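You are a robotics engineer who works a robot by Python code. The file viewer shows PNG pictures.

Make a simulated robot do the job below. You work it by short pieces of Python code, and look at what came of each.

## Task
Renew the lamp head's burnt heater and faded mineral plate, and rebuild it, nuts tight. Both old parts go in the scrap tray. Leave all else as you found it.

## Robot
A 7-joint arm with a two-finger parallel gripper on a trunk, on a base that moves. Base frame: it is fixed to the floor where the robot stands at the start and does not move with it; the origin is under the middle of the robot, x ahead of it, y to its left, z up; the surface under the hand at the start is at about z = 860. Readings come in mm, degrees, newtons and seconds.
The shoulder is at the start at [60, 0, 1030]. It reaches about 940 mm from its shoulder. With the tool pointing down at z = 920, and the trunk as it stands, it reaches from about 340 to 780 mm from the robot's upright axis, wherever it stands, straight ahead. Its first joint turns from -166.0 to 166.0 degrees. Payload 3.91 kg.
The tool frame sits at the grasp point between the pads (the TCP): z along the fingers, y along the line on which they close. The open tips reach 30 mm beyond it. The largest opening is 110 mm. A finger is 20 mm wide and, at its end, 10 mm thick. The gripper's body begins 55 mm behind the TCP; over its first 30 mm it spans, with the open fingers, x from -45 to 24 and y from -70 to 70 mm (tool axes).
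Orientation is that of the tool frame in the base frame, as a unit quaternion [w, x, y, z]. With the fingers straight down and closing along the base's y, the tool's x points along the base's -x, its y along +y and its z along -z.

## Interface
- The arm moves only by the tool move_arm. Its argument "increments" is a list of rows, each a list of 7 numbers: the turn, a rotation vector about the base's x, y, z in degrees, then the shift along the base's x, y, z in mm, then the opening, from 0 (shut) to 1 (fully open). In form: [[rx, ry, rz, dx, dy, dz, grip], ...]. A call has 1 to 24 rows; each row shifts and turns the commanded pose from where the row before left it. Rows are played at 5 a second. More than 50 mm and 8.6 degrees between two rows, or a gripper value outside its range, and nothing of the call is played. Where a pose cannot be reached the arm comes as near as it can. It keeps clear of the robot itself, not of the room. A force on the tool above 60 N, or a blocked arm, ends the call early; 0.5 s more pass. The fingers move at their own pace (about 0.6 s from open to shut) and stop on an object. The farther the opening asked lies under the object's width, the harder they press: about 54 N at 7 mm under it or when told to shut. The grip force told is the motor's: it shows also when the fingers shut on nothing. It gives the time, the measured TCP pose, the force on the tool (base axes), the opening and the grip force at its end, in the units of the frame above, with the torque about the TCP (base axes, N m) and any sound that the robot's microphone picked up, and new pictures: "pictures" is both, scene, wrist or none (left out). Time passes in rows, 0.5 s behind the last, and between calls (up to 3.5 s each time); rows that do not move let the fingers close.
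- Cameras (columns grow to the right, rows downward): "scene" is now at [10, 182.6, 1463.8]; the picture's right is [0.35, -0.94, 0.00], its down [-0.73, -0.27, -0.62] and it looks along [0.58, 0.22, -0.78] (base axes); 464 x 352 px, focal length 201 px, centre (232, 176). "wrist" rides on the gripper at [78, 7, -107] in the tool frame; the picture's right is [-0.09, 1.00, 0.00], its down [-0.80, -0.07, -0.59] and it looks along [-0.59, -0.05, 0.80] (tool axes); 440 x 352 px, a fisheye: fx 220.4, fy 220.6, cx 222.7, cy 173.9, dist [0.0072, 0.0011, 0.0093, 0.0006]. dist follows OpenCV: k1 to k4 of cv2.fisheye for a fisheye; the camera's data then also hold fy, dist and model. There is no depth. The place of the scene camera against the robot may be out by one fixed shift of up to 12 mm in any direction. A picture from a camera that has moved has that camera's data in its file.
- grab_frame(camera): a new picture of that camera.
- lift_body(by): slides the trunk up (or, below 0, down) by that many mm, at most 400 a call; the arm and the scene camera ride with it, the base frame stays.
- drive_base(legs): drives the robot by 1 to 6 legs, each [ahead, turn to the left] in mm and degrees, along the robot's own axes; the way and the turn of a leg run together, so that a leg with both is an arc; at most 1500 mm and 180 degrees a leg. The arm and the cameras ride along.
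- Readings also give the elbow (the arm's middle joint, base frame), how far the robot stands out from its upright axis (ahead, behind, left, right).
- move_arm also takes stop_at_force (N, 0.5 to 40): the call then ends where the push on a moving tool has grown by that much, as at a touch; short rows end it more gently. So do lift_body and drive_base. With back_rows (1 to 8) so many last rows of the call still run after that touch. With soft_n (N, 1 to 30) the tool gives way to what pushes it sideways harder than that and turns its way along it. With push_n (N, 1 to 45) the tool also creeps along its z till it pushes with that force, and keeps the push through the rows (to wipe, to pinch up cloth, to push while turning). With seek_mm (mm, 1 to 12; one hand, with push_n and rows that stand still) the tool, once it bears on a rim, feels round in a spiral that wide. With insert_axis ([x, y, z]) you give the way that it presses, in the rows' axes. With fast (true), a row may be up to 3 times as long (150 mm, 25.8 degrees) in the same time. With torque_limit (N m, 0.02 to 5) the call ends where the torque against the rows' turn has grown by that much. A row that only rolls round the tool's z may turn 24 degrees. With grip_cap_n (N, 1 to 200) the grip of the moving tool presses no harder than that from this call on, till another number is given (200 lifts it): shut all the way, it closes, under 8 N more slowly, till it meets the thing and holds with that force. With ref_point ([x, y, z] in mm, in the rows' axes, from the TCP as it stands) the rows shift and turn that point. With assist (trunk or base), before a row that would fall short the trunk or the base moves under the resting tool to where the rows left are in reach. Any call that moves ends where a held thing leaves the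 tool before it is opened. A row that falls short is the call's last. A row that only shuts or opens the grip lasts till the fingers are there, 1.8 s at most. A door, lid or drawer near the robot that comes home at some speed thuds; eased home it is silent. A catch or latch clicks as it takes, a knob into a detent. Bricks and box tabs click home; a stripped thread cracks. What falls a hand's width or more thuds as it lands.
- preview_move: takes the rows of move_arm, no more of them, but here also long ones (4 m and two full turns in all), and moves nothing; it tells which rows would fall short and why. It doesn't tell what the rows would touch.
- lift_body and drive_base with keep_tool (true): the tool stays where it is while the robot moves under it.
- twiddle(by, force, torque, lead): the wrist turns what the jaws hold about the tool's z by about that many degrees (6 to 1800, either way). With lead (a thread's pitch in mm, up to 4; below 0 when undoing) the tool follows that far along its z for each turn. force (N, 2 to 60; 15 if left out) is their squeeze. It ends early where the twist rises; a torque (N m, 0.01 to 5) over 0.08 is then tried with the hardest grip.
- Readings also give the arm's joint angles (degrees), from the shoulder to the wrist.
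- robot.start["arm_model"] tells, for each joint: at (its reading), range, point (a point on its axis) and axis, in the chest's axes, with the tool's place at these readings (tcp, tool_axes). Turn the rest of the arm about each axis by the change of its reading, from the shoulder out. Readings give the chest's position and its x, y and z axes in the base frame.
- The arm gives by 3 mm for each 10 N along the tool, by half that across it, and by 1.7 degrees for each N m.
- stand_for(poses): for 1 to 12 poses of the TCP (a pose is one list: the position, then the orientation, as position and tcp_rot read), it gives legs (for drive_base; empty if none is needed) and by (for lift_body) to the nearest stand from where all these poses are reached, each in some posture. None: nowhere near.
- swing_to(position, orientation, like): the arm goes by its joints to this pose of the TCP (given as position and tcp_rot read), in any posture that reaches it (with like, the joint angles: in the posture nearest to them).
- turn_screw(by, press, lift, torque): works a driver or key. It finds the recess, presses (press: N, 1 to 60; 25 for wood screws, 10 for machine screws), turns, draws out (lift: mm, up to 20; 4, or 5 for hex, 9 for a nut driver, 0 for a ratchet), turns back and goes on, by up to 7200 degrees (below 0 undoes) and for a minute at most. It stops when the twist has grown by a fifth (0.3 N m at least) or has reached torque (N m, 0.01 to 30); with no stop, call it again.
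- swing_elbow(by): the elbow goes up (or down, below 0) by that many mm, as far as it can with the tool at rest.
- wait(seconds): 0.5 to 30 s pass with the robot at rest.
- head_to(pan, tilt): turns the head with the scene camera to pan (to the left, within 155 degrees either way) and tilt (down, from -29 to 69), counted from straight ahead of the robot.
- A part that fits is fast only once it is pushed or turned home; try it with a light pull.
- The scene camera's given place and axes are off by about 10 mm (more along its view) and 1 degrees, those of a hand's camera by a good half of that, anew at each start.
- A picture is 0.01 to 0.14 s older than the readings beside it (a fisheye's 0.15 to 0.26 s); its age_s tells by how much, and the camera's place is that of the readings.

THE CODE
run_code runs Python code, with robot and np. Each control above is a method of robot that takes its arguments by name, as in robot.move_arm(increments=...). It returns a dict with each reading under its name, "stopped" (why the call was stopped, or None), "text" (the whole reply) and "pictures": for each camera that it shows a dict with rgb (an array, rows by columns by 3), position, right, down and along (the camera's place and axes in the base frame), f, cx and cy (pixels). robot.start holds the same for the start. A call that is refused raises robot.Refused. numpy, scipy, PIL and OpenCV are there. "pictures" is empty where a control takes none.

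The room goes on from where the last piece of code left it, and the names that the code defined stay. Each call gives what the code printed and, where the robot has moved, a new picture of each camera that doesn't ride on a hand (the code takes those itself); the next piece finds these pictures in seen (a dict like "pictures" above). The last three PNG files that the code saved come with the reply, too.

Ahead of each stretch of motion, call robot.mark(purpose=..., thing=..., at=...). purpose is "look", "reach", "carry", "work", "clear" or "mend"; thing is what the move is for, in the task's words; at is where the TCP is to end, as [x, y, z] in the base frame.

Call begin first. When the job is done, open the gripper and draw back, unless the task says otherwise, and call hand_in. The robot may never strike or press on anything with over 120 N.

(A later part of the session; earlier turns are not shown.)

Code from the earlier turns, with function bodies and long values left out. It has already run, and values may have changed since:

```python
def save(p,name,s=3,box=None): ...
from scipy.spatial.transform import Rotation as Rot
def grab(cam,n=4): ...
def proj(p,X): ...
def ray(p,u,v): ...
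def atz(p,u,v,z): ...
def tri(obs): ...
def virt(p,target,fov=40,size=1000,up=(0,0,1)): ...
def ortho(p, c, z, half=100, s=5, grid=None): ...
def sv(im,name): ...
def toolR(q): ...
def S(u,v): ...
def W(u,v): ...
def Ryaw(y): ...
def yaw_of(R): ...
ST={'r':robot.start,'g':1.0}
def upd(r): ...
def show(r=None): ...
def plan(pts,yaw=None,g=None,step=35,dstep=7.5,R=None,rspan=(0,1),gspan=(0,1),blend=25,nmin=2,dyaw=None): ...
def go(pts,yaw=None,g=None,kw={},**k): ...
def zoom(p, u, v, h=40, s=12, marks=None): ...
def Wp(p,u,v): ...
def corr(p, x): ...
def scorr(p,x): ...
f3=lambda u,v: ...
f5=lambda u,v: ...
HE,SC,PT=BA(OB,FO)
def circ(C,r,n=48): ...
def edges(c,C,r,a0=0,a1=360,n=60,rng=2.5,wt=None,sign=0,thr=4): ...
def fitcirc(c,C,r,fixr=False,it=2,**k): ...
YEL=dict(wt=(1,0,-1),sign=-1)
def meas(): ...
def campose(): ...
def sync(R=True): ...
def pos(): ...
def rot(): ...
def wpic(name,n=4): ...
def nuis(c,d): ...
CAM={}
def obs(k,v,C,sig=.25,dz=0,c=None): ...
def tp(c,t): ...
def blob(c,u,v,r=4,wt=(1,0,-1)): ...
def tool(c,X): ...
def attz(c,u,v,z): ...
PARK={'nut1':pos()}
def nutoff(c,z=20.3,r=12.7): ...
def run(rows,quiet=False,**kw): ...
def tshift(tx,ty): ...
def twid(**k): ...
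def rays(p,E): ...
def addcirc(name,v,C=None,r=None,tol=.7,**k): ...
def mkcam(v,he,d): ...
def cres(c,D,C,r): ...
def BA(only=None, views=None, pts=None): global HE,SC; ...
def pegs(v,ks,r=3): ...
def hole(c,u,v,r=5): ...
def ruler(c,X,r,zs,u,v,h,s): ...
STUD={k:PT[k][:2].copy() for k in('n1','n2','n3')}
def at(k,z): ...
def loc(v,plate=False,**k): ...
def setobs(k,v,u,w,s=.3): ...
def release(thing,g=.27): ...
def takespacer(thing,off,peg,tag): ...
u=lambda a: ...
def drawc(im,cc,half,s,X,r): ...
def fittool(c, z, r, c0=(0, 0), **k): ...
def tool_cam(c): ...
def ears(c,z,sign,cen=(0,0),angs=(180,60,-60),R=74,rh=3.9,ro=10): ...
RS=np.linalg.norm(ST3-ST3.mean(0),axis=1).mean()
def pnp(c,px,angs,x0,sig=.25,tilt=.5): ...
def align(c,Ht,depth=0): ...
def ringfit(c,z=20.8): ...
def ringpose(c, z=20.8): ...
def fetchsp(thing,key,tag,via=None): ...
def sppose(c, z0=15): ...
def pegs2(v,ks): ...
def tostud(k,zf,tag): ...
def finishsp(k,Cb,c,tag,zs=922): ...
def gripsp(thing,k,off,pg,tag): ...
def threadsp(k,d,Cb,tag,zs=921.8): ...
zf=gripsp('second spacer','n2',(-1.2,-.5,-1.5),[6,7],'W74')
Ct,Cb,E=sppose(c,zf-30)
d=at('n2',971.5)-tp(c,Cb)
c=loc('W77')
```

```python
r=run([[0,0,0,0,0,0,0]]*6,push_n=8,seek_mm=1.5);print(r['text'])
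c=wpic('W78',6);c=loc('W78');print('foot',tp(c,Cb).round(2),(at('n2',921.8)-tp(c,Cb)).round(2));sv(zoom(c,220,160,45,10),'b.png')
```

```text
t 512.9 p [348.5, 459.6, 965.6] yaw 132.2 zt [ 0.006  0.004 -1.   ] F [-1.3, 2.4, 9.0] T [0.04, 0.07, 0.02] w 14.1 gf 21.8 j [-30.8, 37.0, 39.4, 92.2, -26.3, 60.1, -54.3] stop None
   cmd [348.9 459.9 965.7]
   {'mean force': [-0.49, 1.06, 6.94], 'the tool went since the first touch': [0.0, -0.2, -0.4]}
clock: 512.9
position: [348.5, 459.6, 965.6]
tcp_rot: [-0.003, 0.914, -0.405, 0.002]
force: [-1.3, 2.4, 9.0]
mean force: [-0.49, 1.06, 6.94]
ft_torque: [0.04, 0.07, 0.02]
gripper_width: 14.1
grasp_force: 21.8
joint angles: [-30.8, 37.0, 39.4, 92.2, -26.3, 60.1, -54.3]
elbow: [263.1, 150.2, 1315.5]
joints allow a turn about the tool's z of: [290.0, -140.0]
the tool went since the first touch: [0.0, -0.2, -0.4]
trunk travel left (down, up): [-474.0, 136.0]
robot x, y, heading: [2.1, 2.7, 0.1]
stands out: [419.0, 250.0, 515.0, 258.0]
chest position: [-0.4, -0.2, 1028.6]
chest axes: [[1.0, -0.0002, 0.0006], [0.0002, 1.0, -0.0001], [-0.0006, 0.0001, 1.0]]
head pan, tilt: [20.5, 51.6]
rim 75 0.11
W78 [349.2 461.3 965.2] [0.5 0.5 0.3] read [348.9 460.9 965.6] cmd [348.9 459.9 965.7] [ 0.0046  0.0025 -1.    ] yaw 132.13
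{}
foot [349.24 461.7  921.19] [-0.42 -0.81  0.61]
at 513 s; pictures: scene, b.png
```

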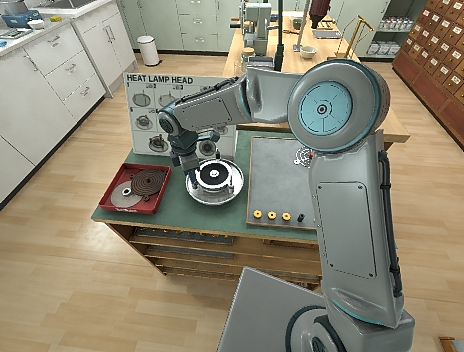

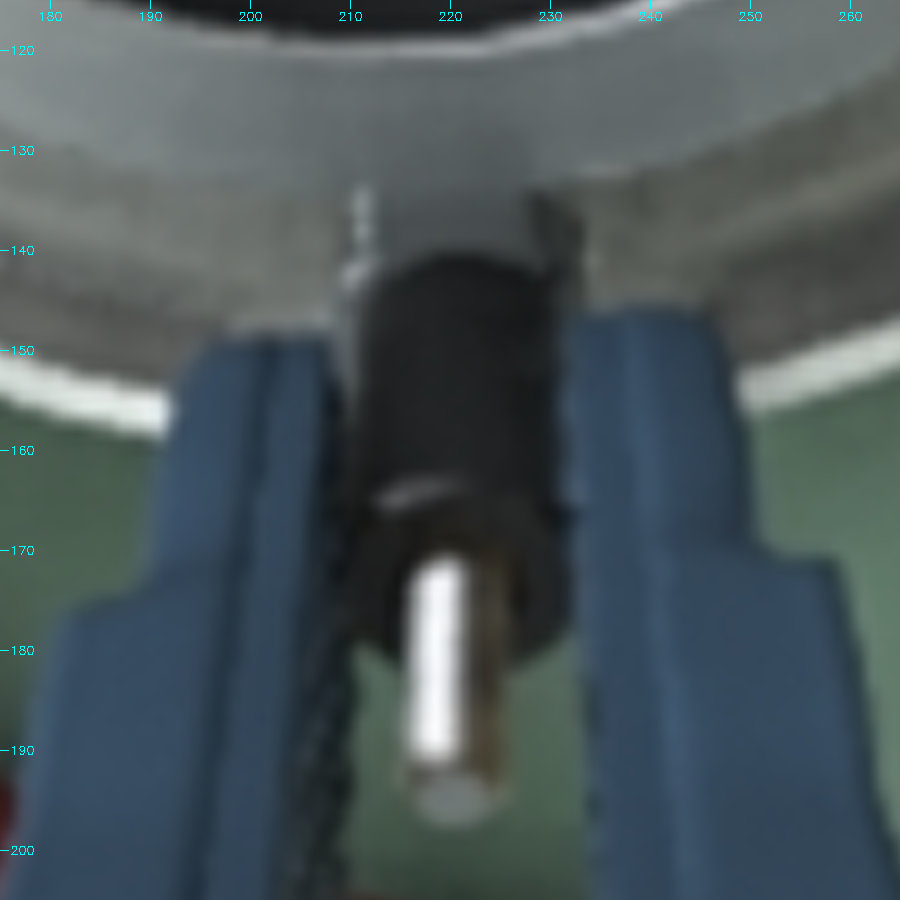

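```python
robot.mark(purpose='clear',thing='second spacer',at=[349,461,1010])
run([[0,0,0,0,0,1.5,0.0],[0,0,0,0,0,0,.27],[0,0,0,0,0,0,.27]]);sync(R=False)
c=fetchsp('first spacer','sp1','W79')
M=pegs('W79',[5,6],r=5);BA(views=['W79']);zf=CAM['W79']['P'][2]-864.6;print('zf',zf)
Ct,Cb,E=sppose(c,zf-30);sv(zoom(c,220,160,45,10,E),'a.png')
```

```text
t 513.8 p [351.6, 459.5, 963.9] yaw 132.6 zt [ 0.008 -0.006 -1.   ] F [-0.2, -0.6, -0.3] T [0.03, -0.01, 0.01] w 30.2 gf 0.1 j [-30.9, 37.2, 39.3, 92.2, -26.7, 60.4, -54.7] stop None
   cmd [348.9 459.9 967.2]
   {'mean force': [-0.11, 0.24, -0.1]}
t 517.9 p [356.1, 94.4, 919.1] yaw 132.7 zt [ 0.004 -0.002 -1.   ] F [0.6, 0.2, 0.3] T [0.0, 0.02, -0.01] w 31.2 gf 0.0 j [12.7, 9.4, 32.4, 139.4, -9.5, 32.7, -105.4] stop None
   cmd [357.3  95.6 920.8]
t 519.0 p [356.4, 94.2, 910.8] yaw 132.7 zt [ 0.004 -0.002 -1.   ] F [0.3, 0.6, 0.3] T [-0.01, 0.0, 0.0] w 31.2 gf 0.0 j [11.9, 11.0, 31.6, 140.0, -11.5, 30.9, -103.6] stop None
   cmd [357.3  95.6 910.8]
W79 [357.8  93.5 910.1] [0.3 0.2 0.6] read [357.1  94.3 910.1] cmd [357.3  95.6 910.8] [ 0.0047 -0.0025 -1.    ] yaw 132.73
{}
zf 45.54410257575432
top [ 0.61 -1.34 15.54] foot [ 0.17 -1.33 45.54] 0.09 0.05
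at 519 s; pictures: scene, a.png
```

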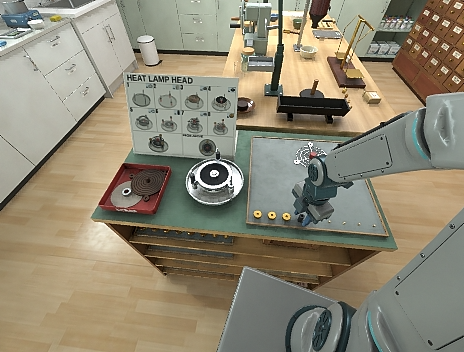

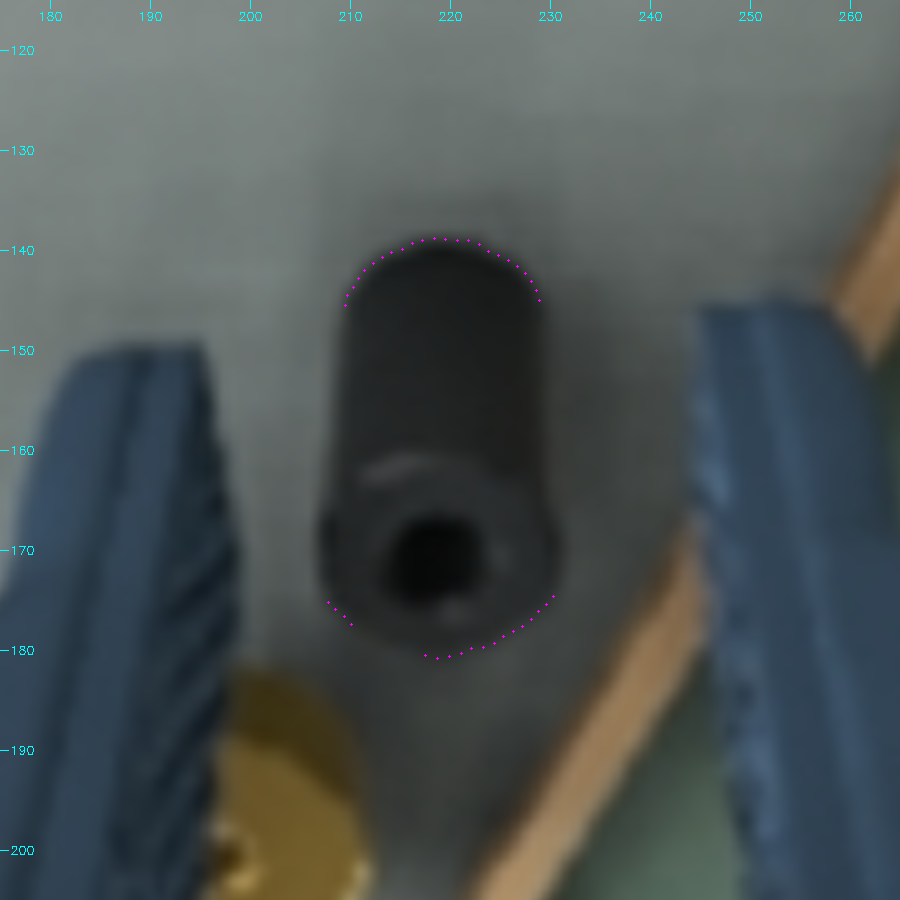

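```python
ST['cR']=Rot.from_rotvec(np.cross([0,0,-1],[.004,-.003,-1])).as_matrix()@Ryaw(132.7)
zf=gripsp('first spacer','n3',(.2,-1.3,-.5),[5,6],'W80')
c=tostud('n3',zf,'W81');Ct,Cb,E=sppose(c,zf-30);d=at('n3',971.5)-tp(c,Cb);print(d)
sv(zoom(c,220,145,45,10,np.vstack([E,proj(c,circ(at('n3',960),3,16)),proj(c,circ(at('n3',922),3,16))])),'a.png')
def finishsp(k,Cb,c,tag,zs=921.8):
    d=at(k,zs)-tp(c,Cb);n=int(np.ceil((-d[2]+1)/4))
    r=run([[0,0,0,d[0]*.7,d[1]*.7,-.5,0]]+[[0,0,0,0,0,(d[2]-1.5)/n,0]]*n,stop_at_force=11)
    c=wpic(tag,6);c=loc(tag);print('foot',tp(c,Cb).round(2),(at(k,zs)-tp(c,Cb)).round(2));return c
if np.hypot(*d[:2])<4:
    c=threadsp('n3',d,Cb,'W82');sv(zoom(c,220,160,45,10),'b.png')
```

```text
t 520.5 p [358.5, 95.3, 910.3] yaw 132.7 zt [ 0.005 -0.002 -1.   ] F [-0.3, 0.0, 0.2] T [0.01, 0.01, 0.0] w 14.2 gf 20.8 j [11.7, 11.1, 31.6, 139.8, -11.7, 31.0, -103.3] stop None
   cmd [358.3  96.3 910.3]
   {'mean force': [0.16, -0.04, 0.28]}
W80 [359.2  94.1 909.5] [0.3 0.2 0.7] read [358.8  96.  910.1] cmd [358.3  96.3 910.3] [ 0.007  -0.0025 -1.    ] yaw 132.56
{}
foot at tool z 44.86069702450004
t 523.5 p [375.8, 335.3, 1023.3] yaw 132.2 zt [ 0.002  0.004 -1.   ] F [1.2, -0.4, -1.3] T [0.02, -0.03, 0.0] w 14.2 gf 20.6 j [-10.3, 21.5, 45.2, 105.9, -17.4, 59.7, -69.8] stop None
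   cmd [ 376.   335.9 1023.4]
rim 115 0.15
W81 [ 374.8  334.6 1024.6] [0.6 0.4 0.5] read [ 375.5  335.7 1022.7] cmd [ 376.   335.9 1023.4] [-0.0031  0.0005 -1.    ] yaw 132.15
{}
top [-0.08  0.01 14.86] foot [-0.31 -0.01 44.86] 0.14 0.1
[ 1.49644141  1.09635008 -8.20728166]
t 524.4 p [377.4, 336.3, 1017.4] yaw 132.2 zt [ 0.002  0.004 -1.   ] F [0.0, -0.1, -0.5] T [0.0, -0.01, -0.01] w 14.2 gf 21.4 j [-10.6, 22.1, 44.9, 106.0, -17.9, 59.0, -69.5] stop None
   cmd [ 377.3  336.9 1017.7]
rim 112 0.16
W82a [ 376.5  336.1 1017.9] [0.7 0.4 0.5] read [ 377.6  337.  1017.2] cmd [ 377.3  336.9 1017.7] [-0.0006  0.0028 -1.    ] yaw 132.31
{}
rest [ -0.29  -0.49 -18.53]
t 526.1 p [377.7, 335.8, 999.0] yaw 132.2 zt [ 0.002  0.004 -1.   ] F [1.2, 0.3, -0.6] T [0.0, -0.01, -0.01] w 14.2 gf 20.8 j [-11.3, 23.4, 44.0, 107.6, -19.3, 56.5, -68.5] stop None
   cmd [377.  336.5 999.1]
rim 112 0.15
W82b [376.5 335.5 999.1] [0.6 0.3 0.5] read [377.6 336.  998.4] cmd [377.  336.5 999.1] [-0.003   0.0013 -1.    ] yaw 132.11
{}
foot [376.12 335.83 954.27] [ -0.14   0.11 -32.47]
t 528.4 p [377.4, 334.9, 966.6] yaw 132.2 zt [ 0.003  0.003 -1.   ] F [-0.7, -0.2, 6.7] T [-0.07, -0.02, 0.0] w 14.2 gf 20.5 j [-13.0, 26.2, 42.2, 109.7, -22.1, 52.2, -66.1] stop None
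   cmd [376.9 336.6 964.7]
rim 108 0.23
W82c [376.4 335.3 967.2] [0.5 0.2 0.4] read [377.7 335.4 966.4] cmd [376.9 336.6 964.7] [ 0.0013  0.0025 -1.    ] yaw 132.11
{}
foot [376.28 335.66 922.36] [-0.29  0.28 -0.56]
at 528 s; pictures: scene, a.png, b.png
```

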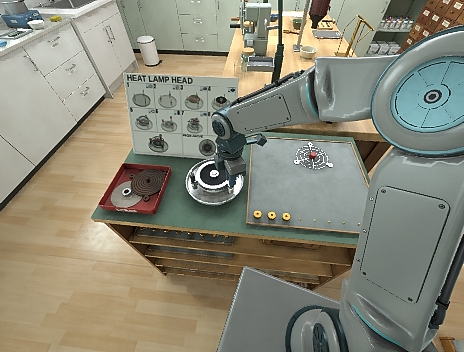

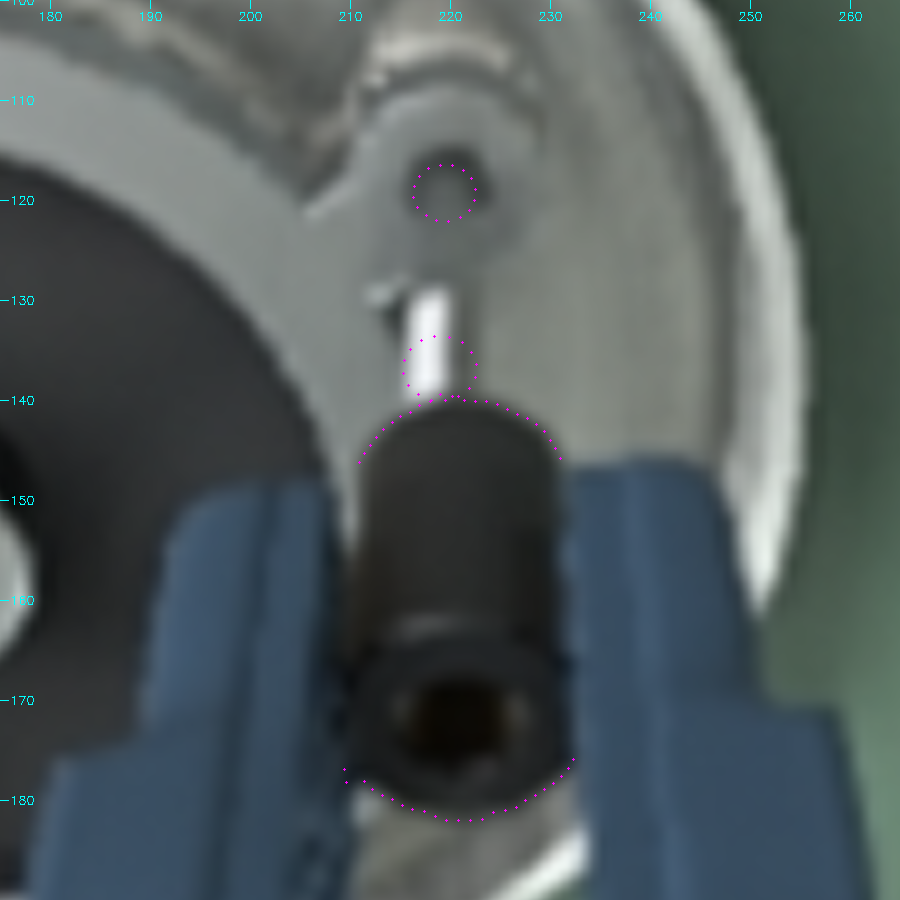

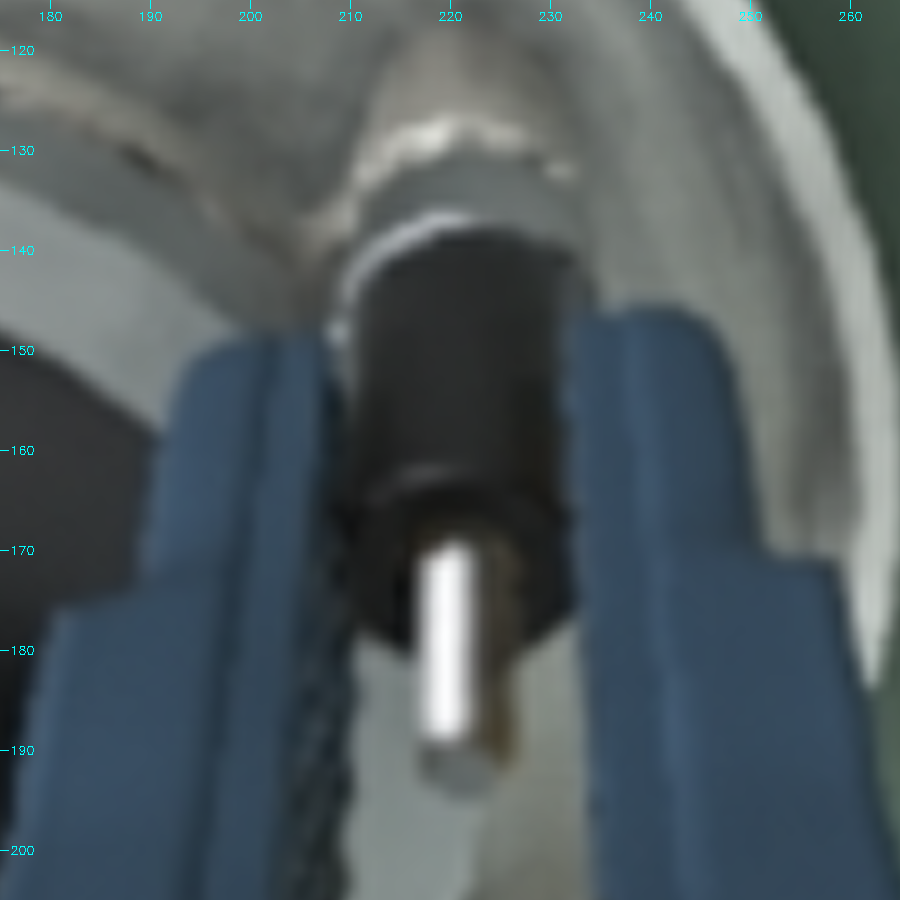

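```python
robot.mark(purpose='clear',thing='first spacer',at=[376,336,1010])
run([[0,0,0,0,0,1.8,0.0],[0,0,0,0,0,0,.27],[0,0,0,0,0,0,.27]],quiet=True)
T=PARK['guard']+[0,0,.7]
robot.mark(purpose='reach',thing='guard',at=T.round().tolist())
P=pos()
r=go([P+[0,0,55],(500,225,1015),T+[0,0,65],T+[0,0,10]],132.4,0.36,step=34,blend=18,gspan=(.2,.7))
r=go([T],step=4,kw=dict(stop_at_force=4))
c=wpic('W83',6);save(c,'w.png',3)
def guardpose(c,z=34,cen=(0,0)):
    out=[];EE=[]
    for a in(180,60,-60):
        c0=np.array(cen)+RS*u(a)
        C,rr,E,e=fittool(c,z,4,c0,rng=3,it=4,n=24);out.append(C);EE.append(E);print(a,C.round(2),round(rr,2),round(e,2),len(E))
    px=np.array([proj(c,tp(c,h)) for h in out]);Hg=pnp(c,px,(180,60,-60),(0,0,z),sig=.35)
    return Hg,np.hstack([zoom(c,*np.round(E.mean(0)).astype(int),16,12,E) for E in EE])
Hg,im=guardpose(c);Hg0,im0=guardpose(CAM['W23']);sv(np.vstack([im,im0]),'a.png')
```

```text
t 533.4 p [652.8, 88.6, 912.4] yaw 132.4 zt [-0.004  0.002 -1.   ] F [0.3, -1.1, 0.1] T [0.0, -0.01, -0.02] w 40.0 gf 0.2 j [11.2, 47.3, 32.4, 80.5, -27.0, 60.1, -105.9] stop None
   cmd [654.   90.  912.5]
t 534.6 p [654.3, 89.5, 900.7] yaw 132.4 zt [-0.003  0.003 -1.   ] F [-0.1, -0.5, -0.7] T [0.0, 0.05, 0.0] w 40.0 gf 0.1 j [11.0, 48.1, 32.0, 80.8, -27.3, 59.0, -105.7] stop None
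   cmd [654.   90.  902.5]
180 [-76.98  -1.21  34.  ] 3.19 0.14 24
60 [35.6  63.65 34.  ] 3.63 0.04 24
-60 [ 39.17 -64.59  34.  ] 4.9 0.38 14
part in tool [ 0.5  -0.89 32.79 -0.23 -1.03  1.  ] res [-3.7 -0.9  2.  -1.9  1.4  2.5 -0.5 -2.1]
180 [-78.54  -0.85  34.  ] 3.89 0.17 24
60 [35.43 65.92 34.  ] 3.66 0.14 24
-60 [ 35.27 -65.98  34.  ] 3.89 0.13 24
part in tool [-0.28  0.04 30.26  0.13  0.09  0.17] res [ 1.4  0.  -0.6  0.8 -0.7 -0.8  0.3  0.2]
at 535 s; pictures: scene, w.png, a.png
```

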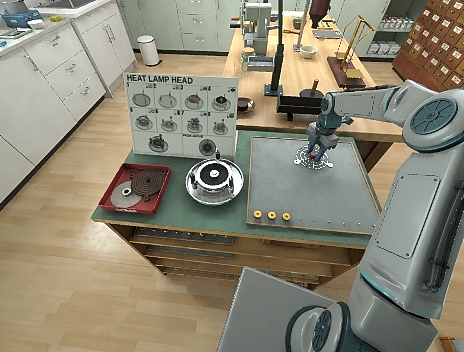

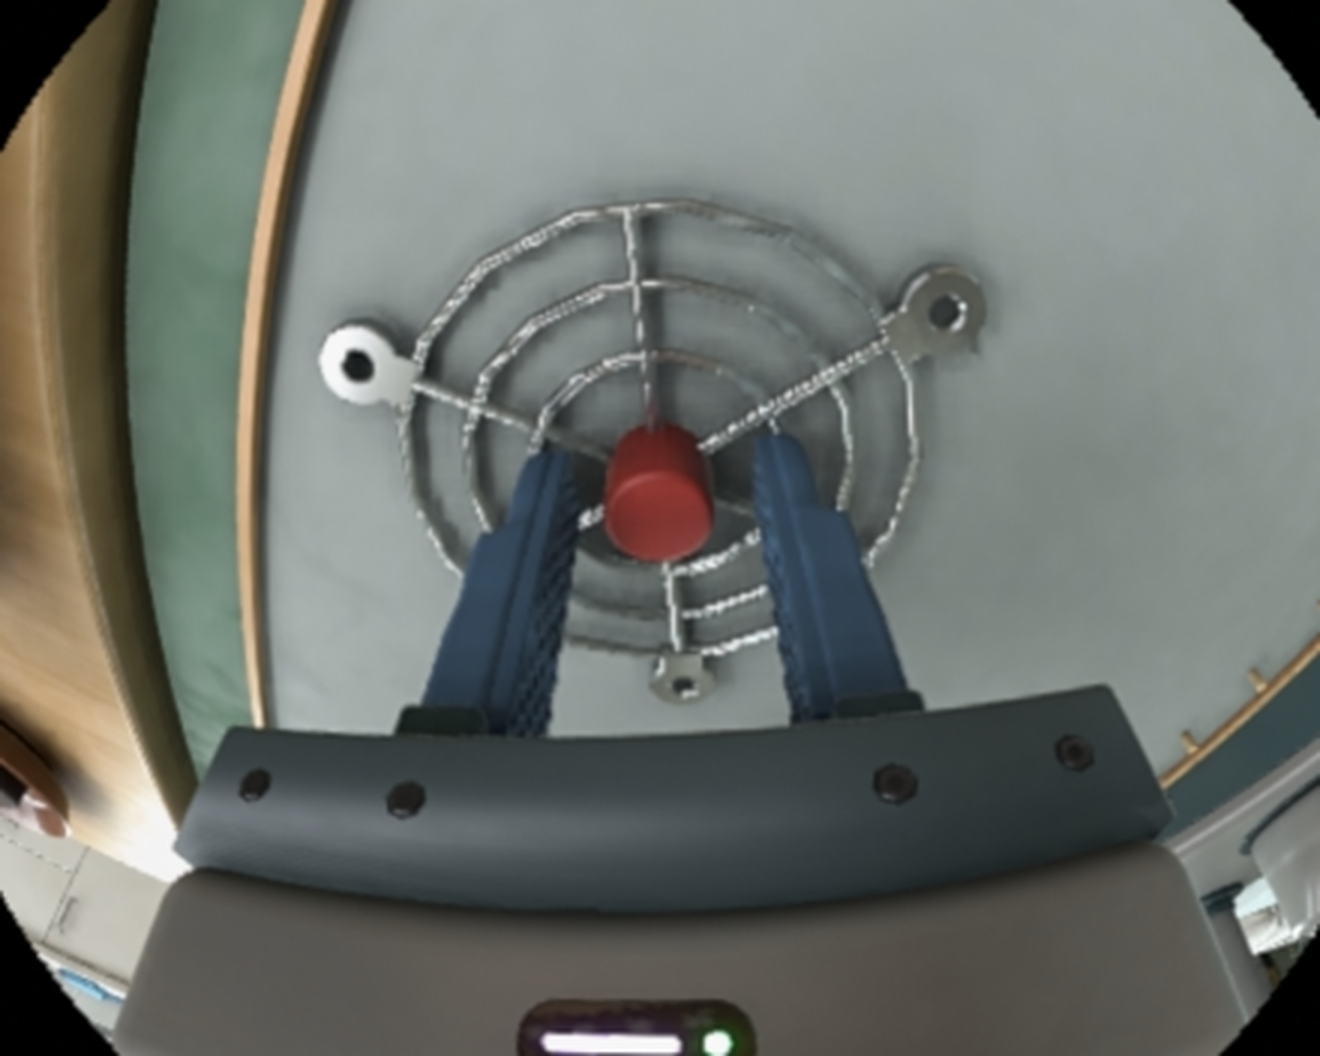

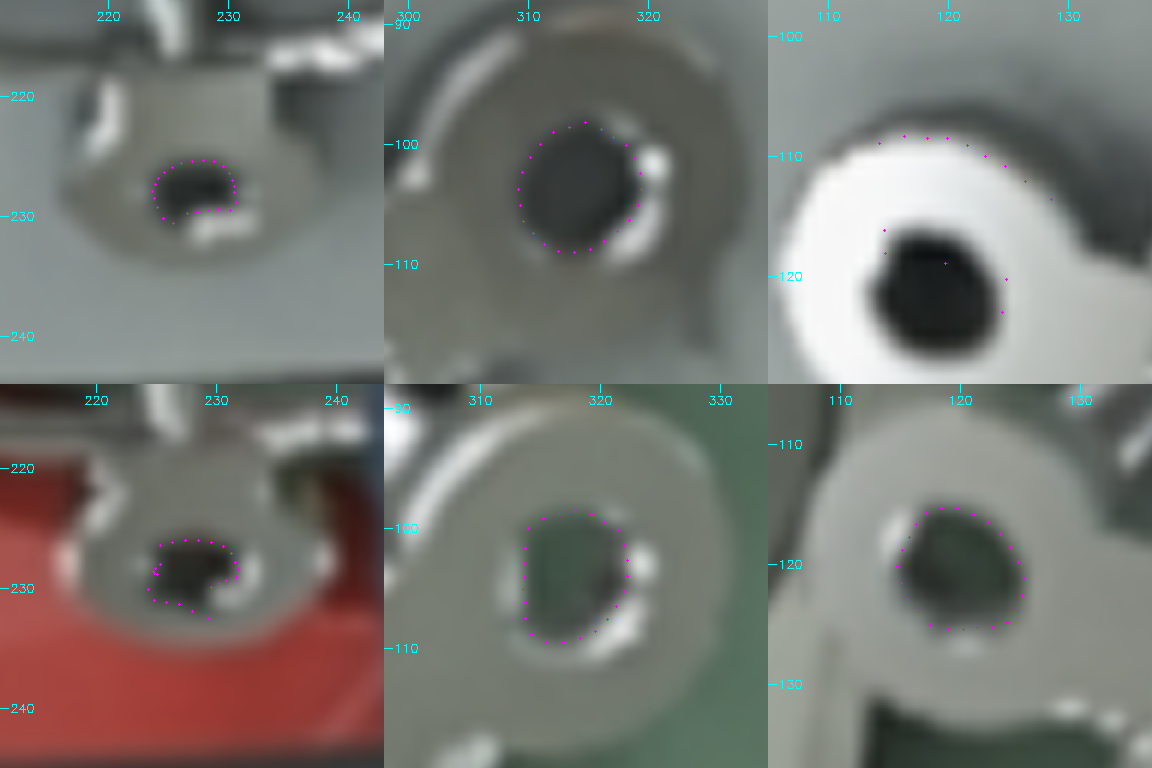

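```python
robot.mark(purpose='carry',thing='guard',at=[399,406,989])
r=run([[0,0,0,*(tshift(-.3,-1.3)+[0,0,1]),0.3],[0,0,0,0,0,0,0.0],[0,0,0,0,0,0,0.0]],grip_cap_n=45)
P=pos();T=np.array([399.3,406.2,1018])
r=go([P+[0,0,70],(520,235,1030),T+[0,0,16],T],132.4,0.0,step=32,blend=16)
c=wpic('W84',6);c=loc('W84');save(c,'w.png',3)
Hg,im=guardpose(c,31.5);sv(im,'a.png');d,da=align(c,Hg,4)
```

```text
t 535.7 p [654.5, 89.7, 903.1] yaw 132.5 zt [-0.004  0.002 -1.   ] F [0.4, 0.1, 0.4] T [0.03, -0.09, -0.06] w 22.2 gf 42.2 j [10.9, 48.1, 32.0, 80.5, -27.3, 59.3, -105.7] stop None
   cmd [654.8  91.1 903.5]
   {'mean force': [-0.01, 0.06, 0.44]}
t 540.1 p [399.3, 404.3, 1017.7] yaw 132.4 zt [-0.004  0.002 -1.   ] F [0.1, -0.1, -0.7] T [0.01, -0.04, -0.01] w 22.2 gf 42.1 j [-21.5, 31.2, 40.2, 91.9, -21.6, 65.0, -65.4] stop None
   cmd [ 399.3  406.2 1018. ]
rim 89 0.16
W84 [ 399.1  404.3 1019.2] [0.8 0.5 0.4] read [ 400.4  405.1 1016.8] cmd [ 399.3  406.2 1018. ] [-0.0045 -0.0016 -1.    ] yaw 132.30
{}
180 [-73.54   0.07  31.5 ] 3.2 0.14 24
60 [37.11 64.01 31.5 ] 3.49 0.12 24
-60 [ 36.22 -63.95  31.5 ] 3.79 0.17 24
part in tool [-0.32  0.12 31.76  0.11  0.19 -0.21] res [ 1.1  0.1 -0.5  0.6 -0.5 -0.7  0.2  0.4]
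shift [-0.15  1.94] turn -0.07 hole z [983.3 983.6 983.3]
at 540 s; pictures: scene, w.png, a.png
```

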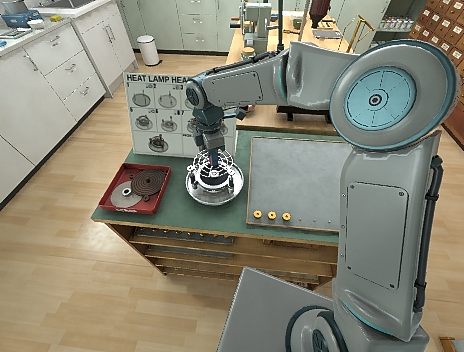

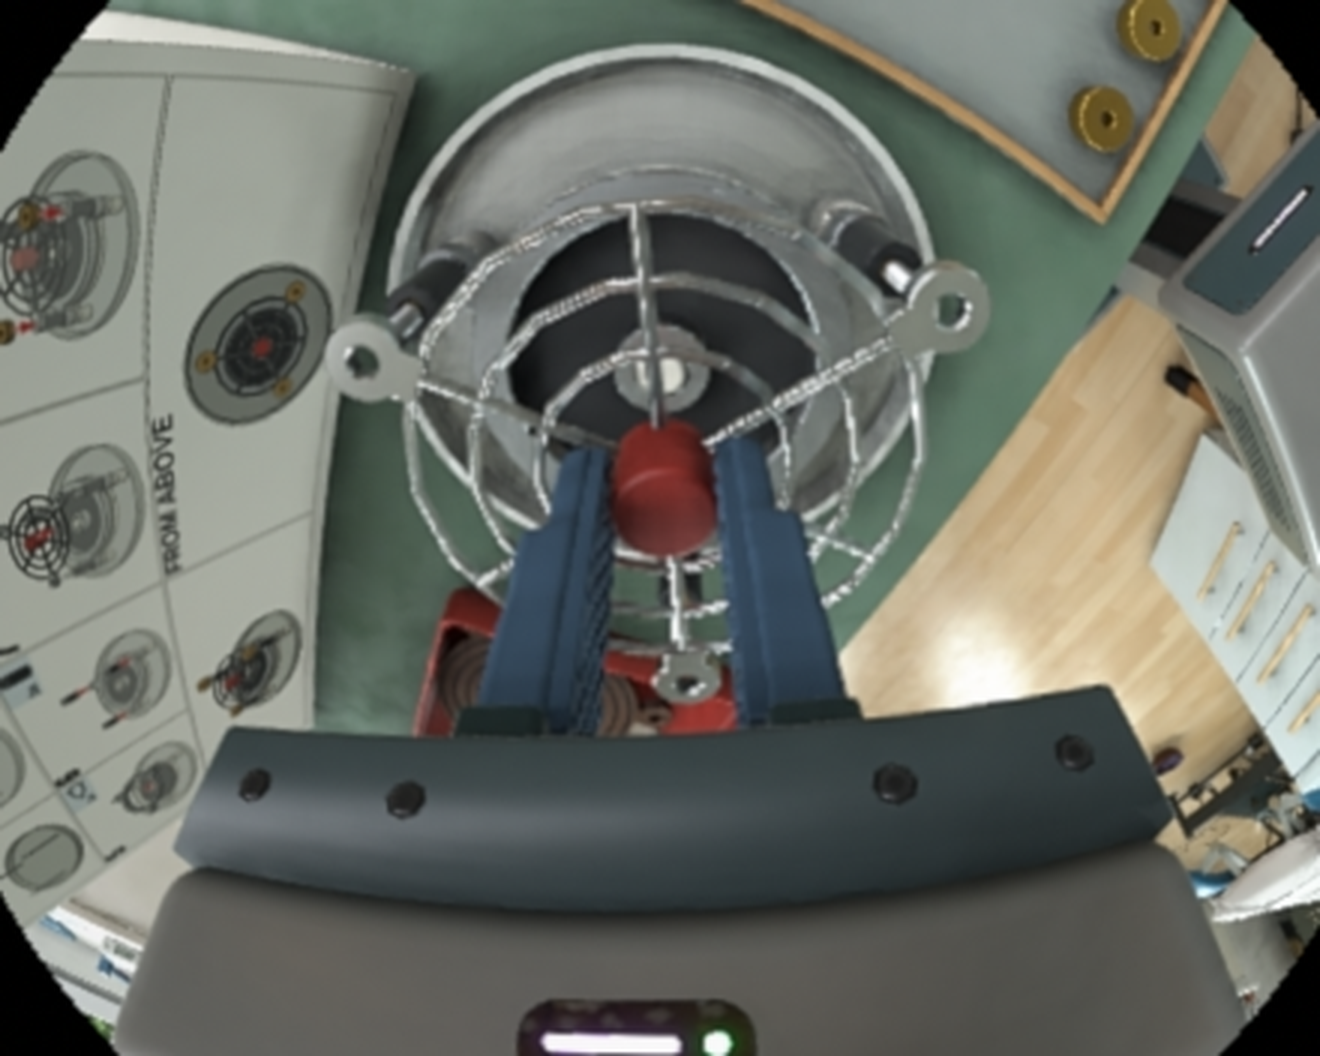

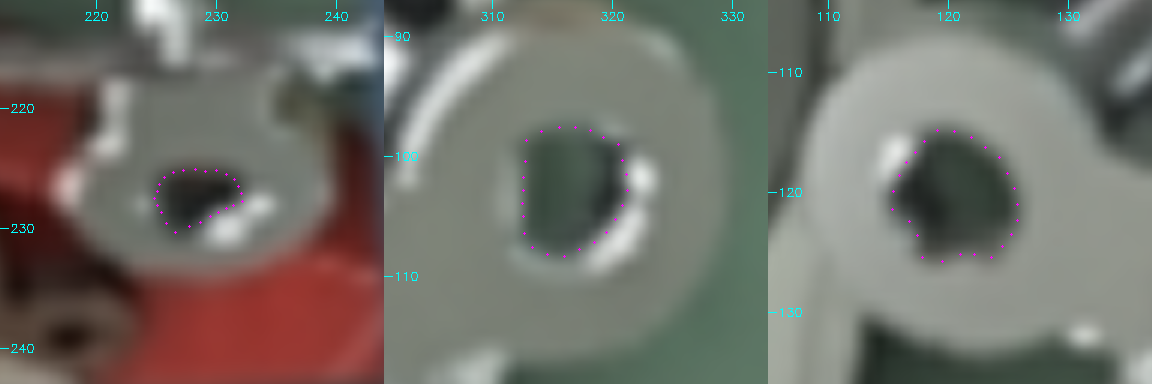

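```python
r=go([pos()+[d[0],d[1]*.9,-8.5]],step=4,kw=dict(stop_at_force=4))
c=wpic('W85',6);c=loc('W85');d,da=align(c,Hg,4)
if np.hypot(*d)<1.6 and not r['stopped']:
    r=run([[0,0,da*.5,d[0]*.8,d[1]*.8,-1,0]]+[[0,0,0,0,0,-3,0]]*9,stop_at_force=7)
    c=wpic('W86',6);c=loc('W86');align(c,Hg,0);align(CAM['W22'],Hg0,0);save(c,'w.png',3)
```

```text
t 541.2 p [398.3, 406.1, 1008.9] yaw 132.4 zt [-0.004  0.002 -1.   ] F [-0.9, 0.0, 0.0] T [0.01, 0.02, 0.0] w 22.2 gf 42.2 j [-22.0, 31.8, 39.9, 92.4, -22.0, 63.9, -64.9] stop None
   cmd [ 399.2  407.9 1009.5]
rim 86 0.19
W85 [ 398.5  406.9 1008.2] [0.5 0.4 0.3] read [ 398.7  406.7 1009.1] cmd [ 399.2  407.9 1009.5] [-0.0026  0.0002 -1.    ] yaw 132.30
{}
shift [ 0.42 -0.7 ] turn -0.07 hole z [972.3 972.5 972.5]
t 543.7 p [400.1, 406.1, 990.6] yaw 132.4 zt [-0.003  0.003 -1.   ] F [-0.1, -0.5, 1.3] T [-0.04, 0.0, 0.0] w 22.2 gf 42.0 j [-22.3, 33.1, 39.2, 93.7, -23.0, 61.6, -64.2] stop stopped in row 10: the force on the tool changed by as much as was asked; the commanded pose now lies on the row's line, as far along as the tool got
   cmd [399.5 407.4 990.9]
rim 99 0.12
W86 [399.5 406.3 989.9] [0.5 0.4 0.3] read [400.4 406.9 990.6] cmd [399.5 407.4 990.9] [-0.0036 -0.0007 -1.    ] yaw 132.29
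{}
shift [-0.56 -0.1 ] turn -0.05 hole z [958.1 958.3 958.1]
shift [-0.08  0.18] turn 0.06 hole z [958.4 958.1 958.1]
at 544 s; pictures: scene, w.png
```

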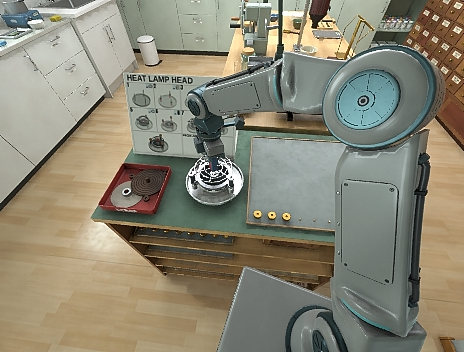

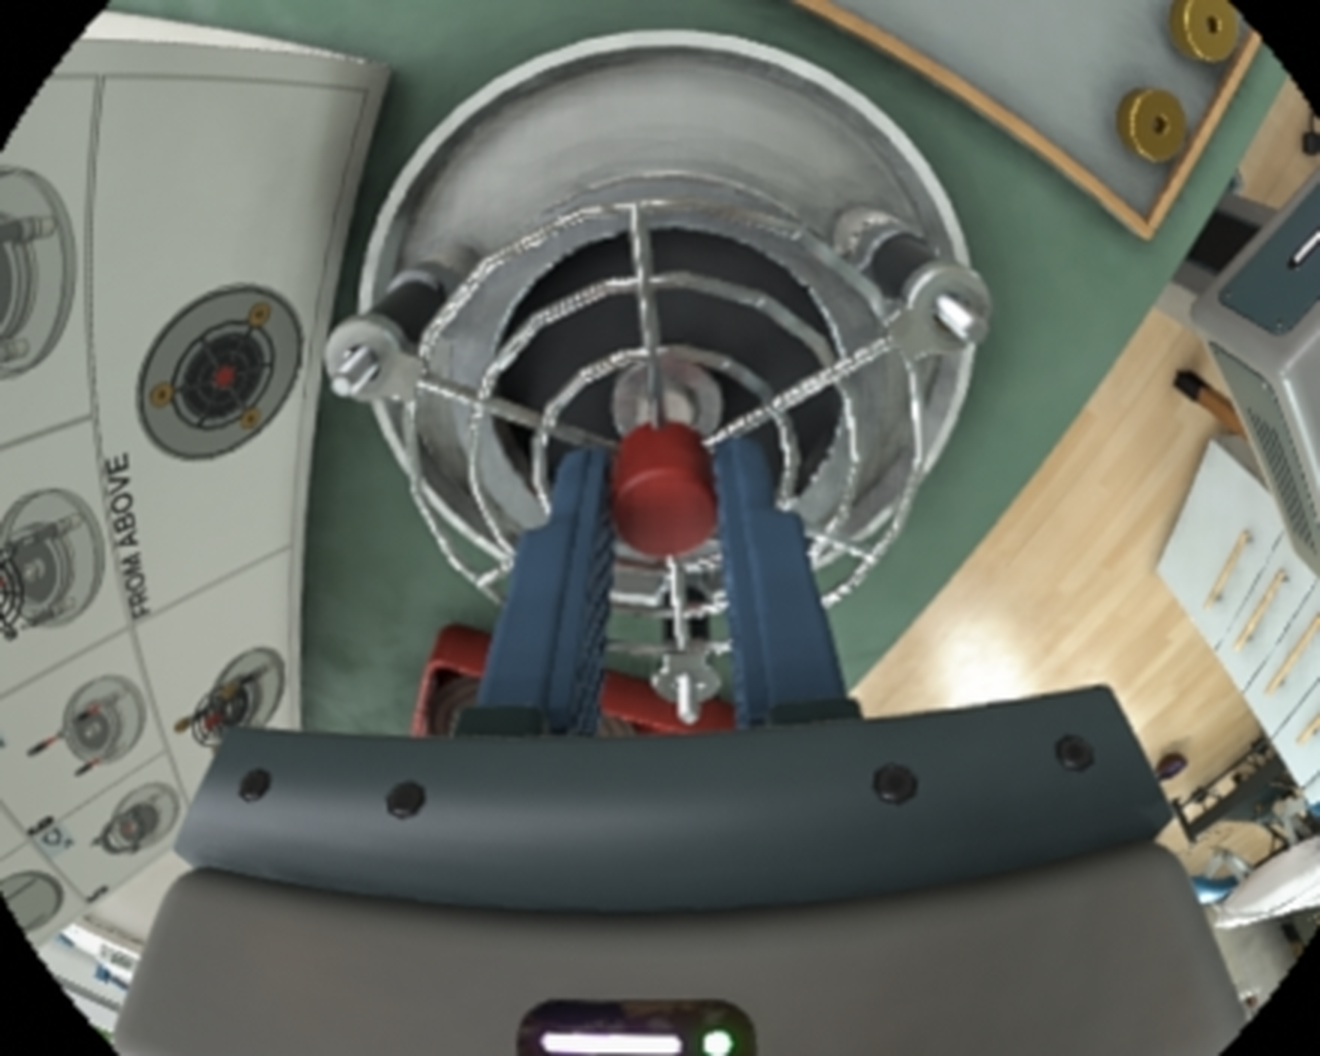

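```python
release('guard',.33)
def fetchnut(thing,T,yaw,tag,dyaw=None):
    T=np.array(T,float);robot.mark(purpose='reach',thing=thing,at=T.round().tolist())
    P=pos();mid=(P+T)/2*[1,1,0]+[0,-20,1020]
    r=go([P*[1,1,0]+[0,0,1030],mid,T+[0,0,60],T+[0,0,9]],yaw,0.32,step=32,rspan=(.12,.85),blend=16,dyaw=dyaw,dstep=8.4)
    r=go([T],step=4,kw=dict(stop_at_force=4))
    return wpic(tag,6)
def nutfit(c,z):
    # silhouette of the disc's top on the far side and flanks, and the bore
    C,rr,E,e=fittool(c,z,12.75,(0,0),rng=4,it=4,n=40,a0=80,a1=280,fixr=True,**YEL)
    Ch,rh,Eh,eh=fittool(c,z,3.1,C[:2],rng=2,it=3,n=20,wt=(1,1,0),sign=1,fixr=True)
    print('nut',C.round(2),round(e,2),'bore',Ch.round(2),round(eh,2));return C,Ch,np.vstack([E,Eh])
c=fetchnut('third nut',(348.6,138.5,899.8),194,'W87')
M=pegs('W87',[4,5,6],r=4);BA(views=['W87']);c=CAM['W87'];zt=c['P'][2]-879.2;print(zt,tool(c,PT['peg3']))
C,Ch,E=nutfit(c,zt);sv(zoom(c,220,160,45,10,E),'a.png')
for v in('W4','W9','W15'): nutfit(CAM[v],tool(CAM[v],PT[dict(W4='n3',W9='n2',W15='n1')[v]])[2]);print(tool(CAM[v],PT[dict(W4='n3',W9='n2',W15='n1')[v]]))
```

```text
t 547.8 p [349.3, 137.8, 907.9] yaw -166.1 zt [-0.004 -0.    -1.   ] F [0.5, -0.7, 0.4] T [-0.02, -0.02, 0.0] w 35.4 gf 0.1 j [18.5, 15.7, 48.0, 138.4, -21.2, 33.0, -147.4] stop None
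   cmd [348.6 138.5 908.8]
t 548.7 p [347.9, 136.9, 898.6] yaw -166.1 zt [-0.004 -0.    -1.   ] F [-0.4, 0.5, 0.0] T [0.04, 0.01, 0.0] w 35.4 gf 0.1 j [16.9, 17.1, 46.3, 138.8, -23.5, 31.6, -145.3] stop None
   cmd [348.6 138.5 899.8]
W87 [350.3 138.1 899.2] [0.4 0.4 0.6] read [348.1 137.8 899.1] cmd [348.6 138.5 899.8] [-0.0043 -0.0007 -1.    ] yaw -166.25
{}
20.024700657038466 [-1.03893186 -0.9587454  26.87988578]
nut [ 0.01 -0.86 20.02] 0.19 bore [ 0.11 -0.81 20.02] 0.18
nut [-0.13  0.19 20.17] 0.13 bore [-0.22 -0.1  20.17] 0.21
[-0.30326901  0.01136753 20.17158981]
nut [-3.23  1.28 19.89] 0.09 bore [-3.2   1.32 19.89] 0.27
[-3.17063695  1.38310738 19.88998167]
nut [ 0.22  0.28 22.68] 0.14 bore [ 0.37  0.13 22.68] 0.32
[ 0.32119635  0.18602285 22.68155894]
at 549 s; pictures: scene, a.png
```

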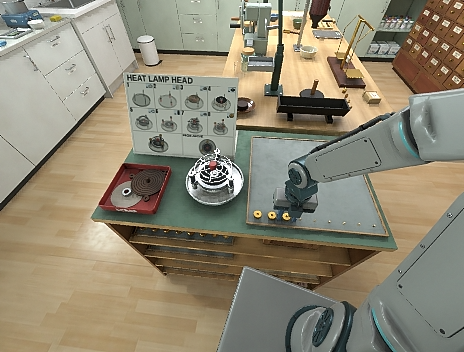

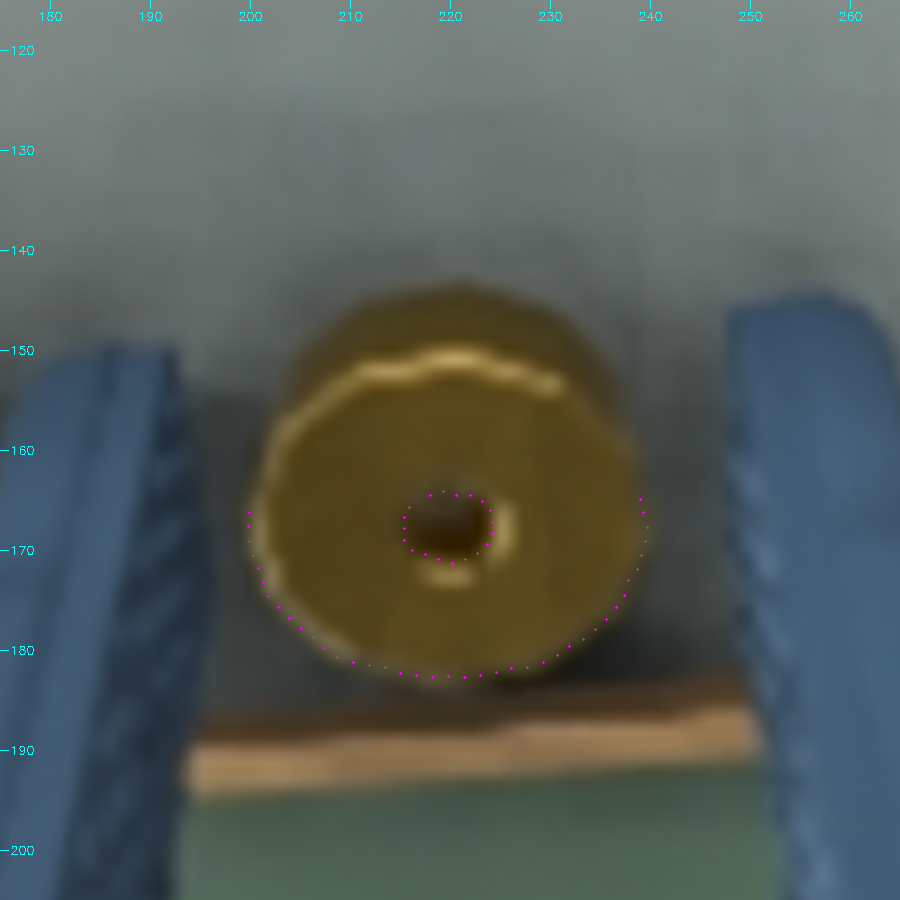

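```python
def carrynut(thing,k,off,yaw,tag,pg):
    robot.mark(purpose='carry',thing=thing,at=at(k,996).round().tolist())
    r=run([[0,0,0,*tshift(*off),0.27],[0,0,0,0,0,0,0.0],[0,0,0,0,0,0,0.0]],grip_cap_n=25)
    c=wpic(tag+'g',6);M=pegs(tag+'g',pg,r=4);BA(views=[tag+'g']);zt=CAM[tag+'g']['P'][2]-879.2;print('zt',zt)
    P=pos();T=at(k,971.5+zt+14.5+7)+[.8,.2,0]
    r=go([P+[0,0,60],(P+T)/2*[1,1,0]+[0,0,1035],T+[0,0,18],T],yaw,0.0,step=30,blend=14,rspan=(.15,.8))
    c=wpic(tag,6);c=loc(tag);C,Ch,E=nutfit(c,zt);N=np.array([(C[0]+Ch[0])/2,0.0,zt+14.5]);d=at(k,971.5)-tp(c,N);print('d',d.round(2))
    sv(zoom(c,220,150,45,10,np.vstack([E,proj(c,circ(at(k,958.2),3,16)),proj(c,circ(at(k,922),7.6,16))])),'a.png');return N,d
N,d=carrynut('third nut','n1',(-.3,-.85),194,'W88',[4,5,6])
```

```text
t 550.3 p [348.9, 138.3, 899.9] yaw -166.2 zt [ 0.001  0.006 -1.   ] F [-0.4, 0.2, -0.2] T [0.01, 0.03, 0.0] w 22.3 gf 21.2 j [16.6, 16.9, 46.2, 139.1, -23.8, 31.0, -144.8] stop None
   cmd [348.1 139.3 899.8]
   {'mean force': [-0.12, 0.28, 0.15]}
W88g [350.6 138.8 898.2] [0.5 0.4 0.7] read [348.2 139.2 899.3] cmd [348.1 139.3 899.8] [ 0.0028  0.0032 -1.    ] yaw -166.37
{}
zt 19.040568260189616
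t 554.1 p [471.4, 422.1, 1010.2] yaw -166.2 zt [ 0.002  0.    -1.   ] F [0.5, -0.1, -0.7] T [0.02, -0.02, 0.01] w 22.3 gf 21.3 j [-18.9, 42.6, 45.6, 77.4, -30.7, 72.3, -127.8] stop None
   cmd [ 471.6  422.6 1012. ]
rim 99 0.17
W88 [ 470.9  421.5 1013.1] [0.4 0.6 0.6] read [ 471.7  422.8 1010.3] cmd [ 471.6  422.6 1012. ] [ 0.0009 -0.0016 -1.    ] yaw -166.22
{}
nut [-0.85 -0.26 19.04] 0.31 bore [-0.73 -0.2  19.04] 0.15
d [ 0.69  1.09 -8.07]
at 554 s; pictures: scene, a.png
```

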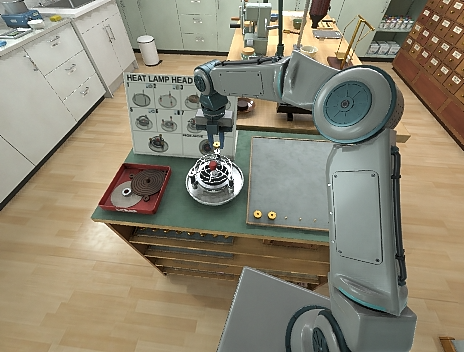

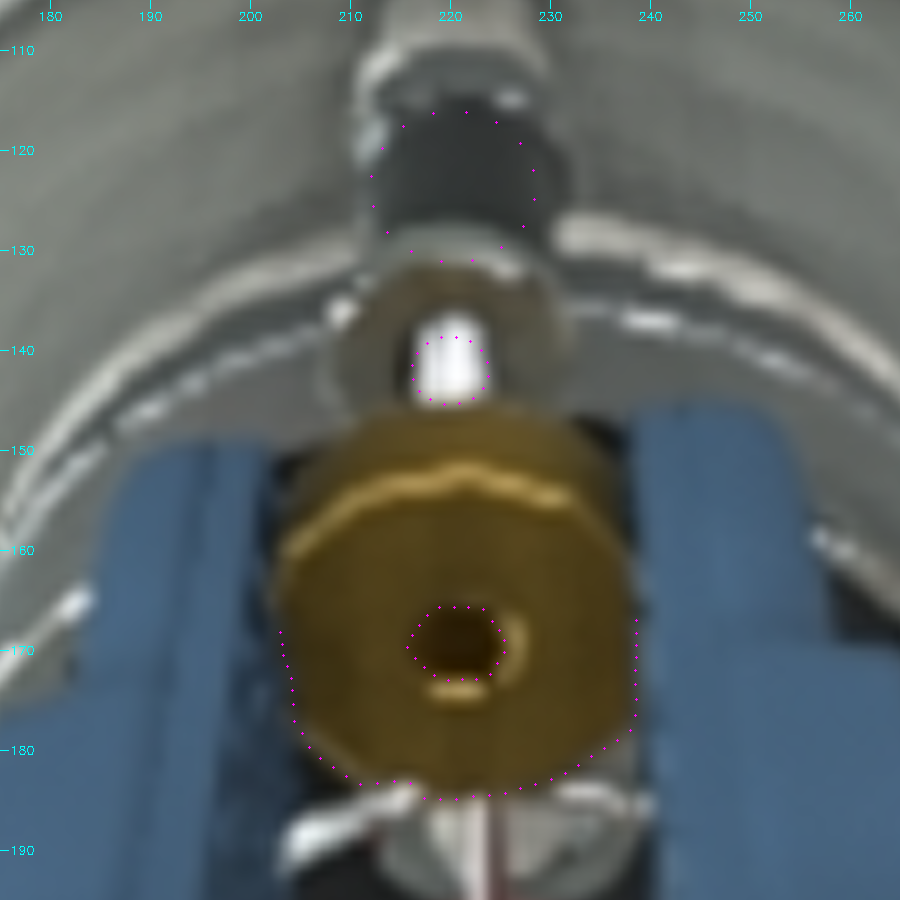

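```python
def slipnut(k,N,d,tag):
    r=run([[0,0,0,d[0]*.85,d[1]*.85,(d[2]+2.5)/2,0],[0,0,0,0,0,(d[2]+2.5)/2,0]],stop_at_force=4)
    c=wpic(tag+'a',6);c=loc(tag+'a');d=at(k,971.5)-tp(c,N);print('rest',d.round(2))
    if np.hypot(*d[:2])>1.6 or r['stopped']: return c
    r=run([[0,0,0,d[0]*.8,d[1]*.8,-.7,0]]+[[0,0,0,0,0,-2.5,0]]*7,stop_at_force=5)
    c=wpic(tag+'b',6);c=loc(tag+'b');print('nut foot',tp(c,N).round(2),(at(k,958.2)-tp(c,N)).round(2));return c
c=slipnut('n1',N,d,'W89');sv(zoom(c,220,150,45,10),'a.png')
```

```text
t 554.9 p [472.2, 421.3, 1005.3] yaw -166.2 zt [ 0.002  0.    -1.   ] F [-0.3, -0.1, -0.3] T [0.01, -0.02, 0.0] w 22.3 gf 21.3 j [-19.0, 43.1, 45.4, 77.7, -30.9, 71.7, -127.7] stop None
   cmd [ 472.2  423.5 1006.5]
rim 96 0.14
W89a [ 471.6  422.3 1005.6] [0.4 0.5 0.4] read [ 471.8  423.  1005.3] cmd [ 472.2  423.5 1006.5] [ 0.0007 -0.0001 -1.    ] yaw -166.13
{}
rest [ 0.02  0.25 -0.6 ]
t 556.8 p [470.9, 421.9, 993.9] yaw -166.2 zt [ 0.002  0.    -1.   ] F [-0.5, -0.8, 0.4] T [0.01, -0.01, 0.0] w 22.3 gf 20.9 j [-19.0, 43.5, 45.1, 78.6, -31.3, 70.4, -127.3] stop stopped in row 7: the force on the tool changed by as much as was asked; the commanded pose now lies on the row's line, as far along as the tool got
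   cmd [472.2 423.7 994.5]
rim 99 0.14
W89b [471.  422.3 994.1] [0.3 0.4 0.4] read [471.3 422.7 994. ] cmd [472.2 423.7 994.5] [ 0.0006 -0.0003 -1.    ] yaw -166.14
{}
nut foot [470.21 422.09 960.57] [ 0.63  0.29 -2.37]
at 557 s; pictures: scene, a.png
```

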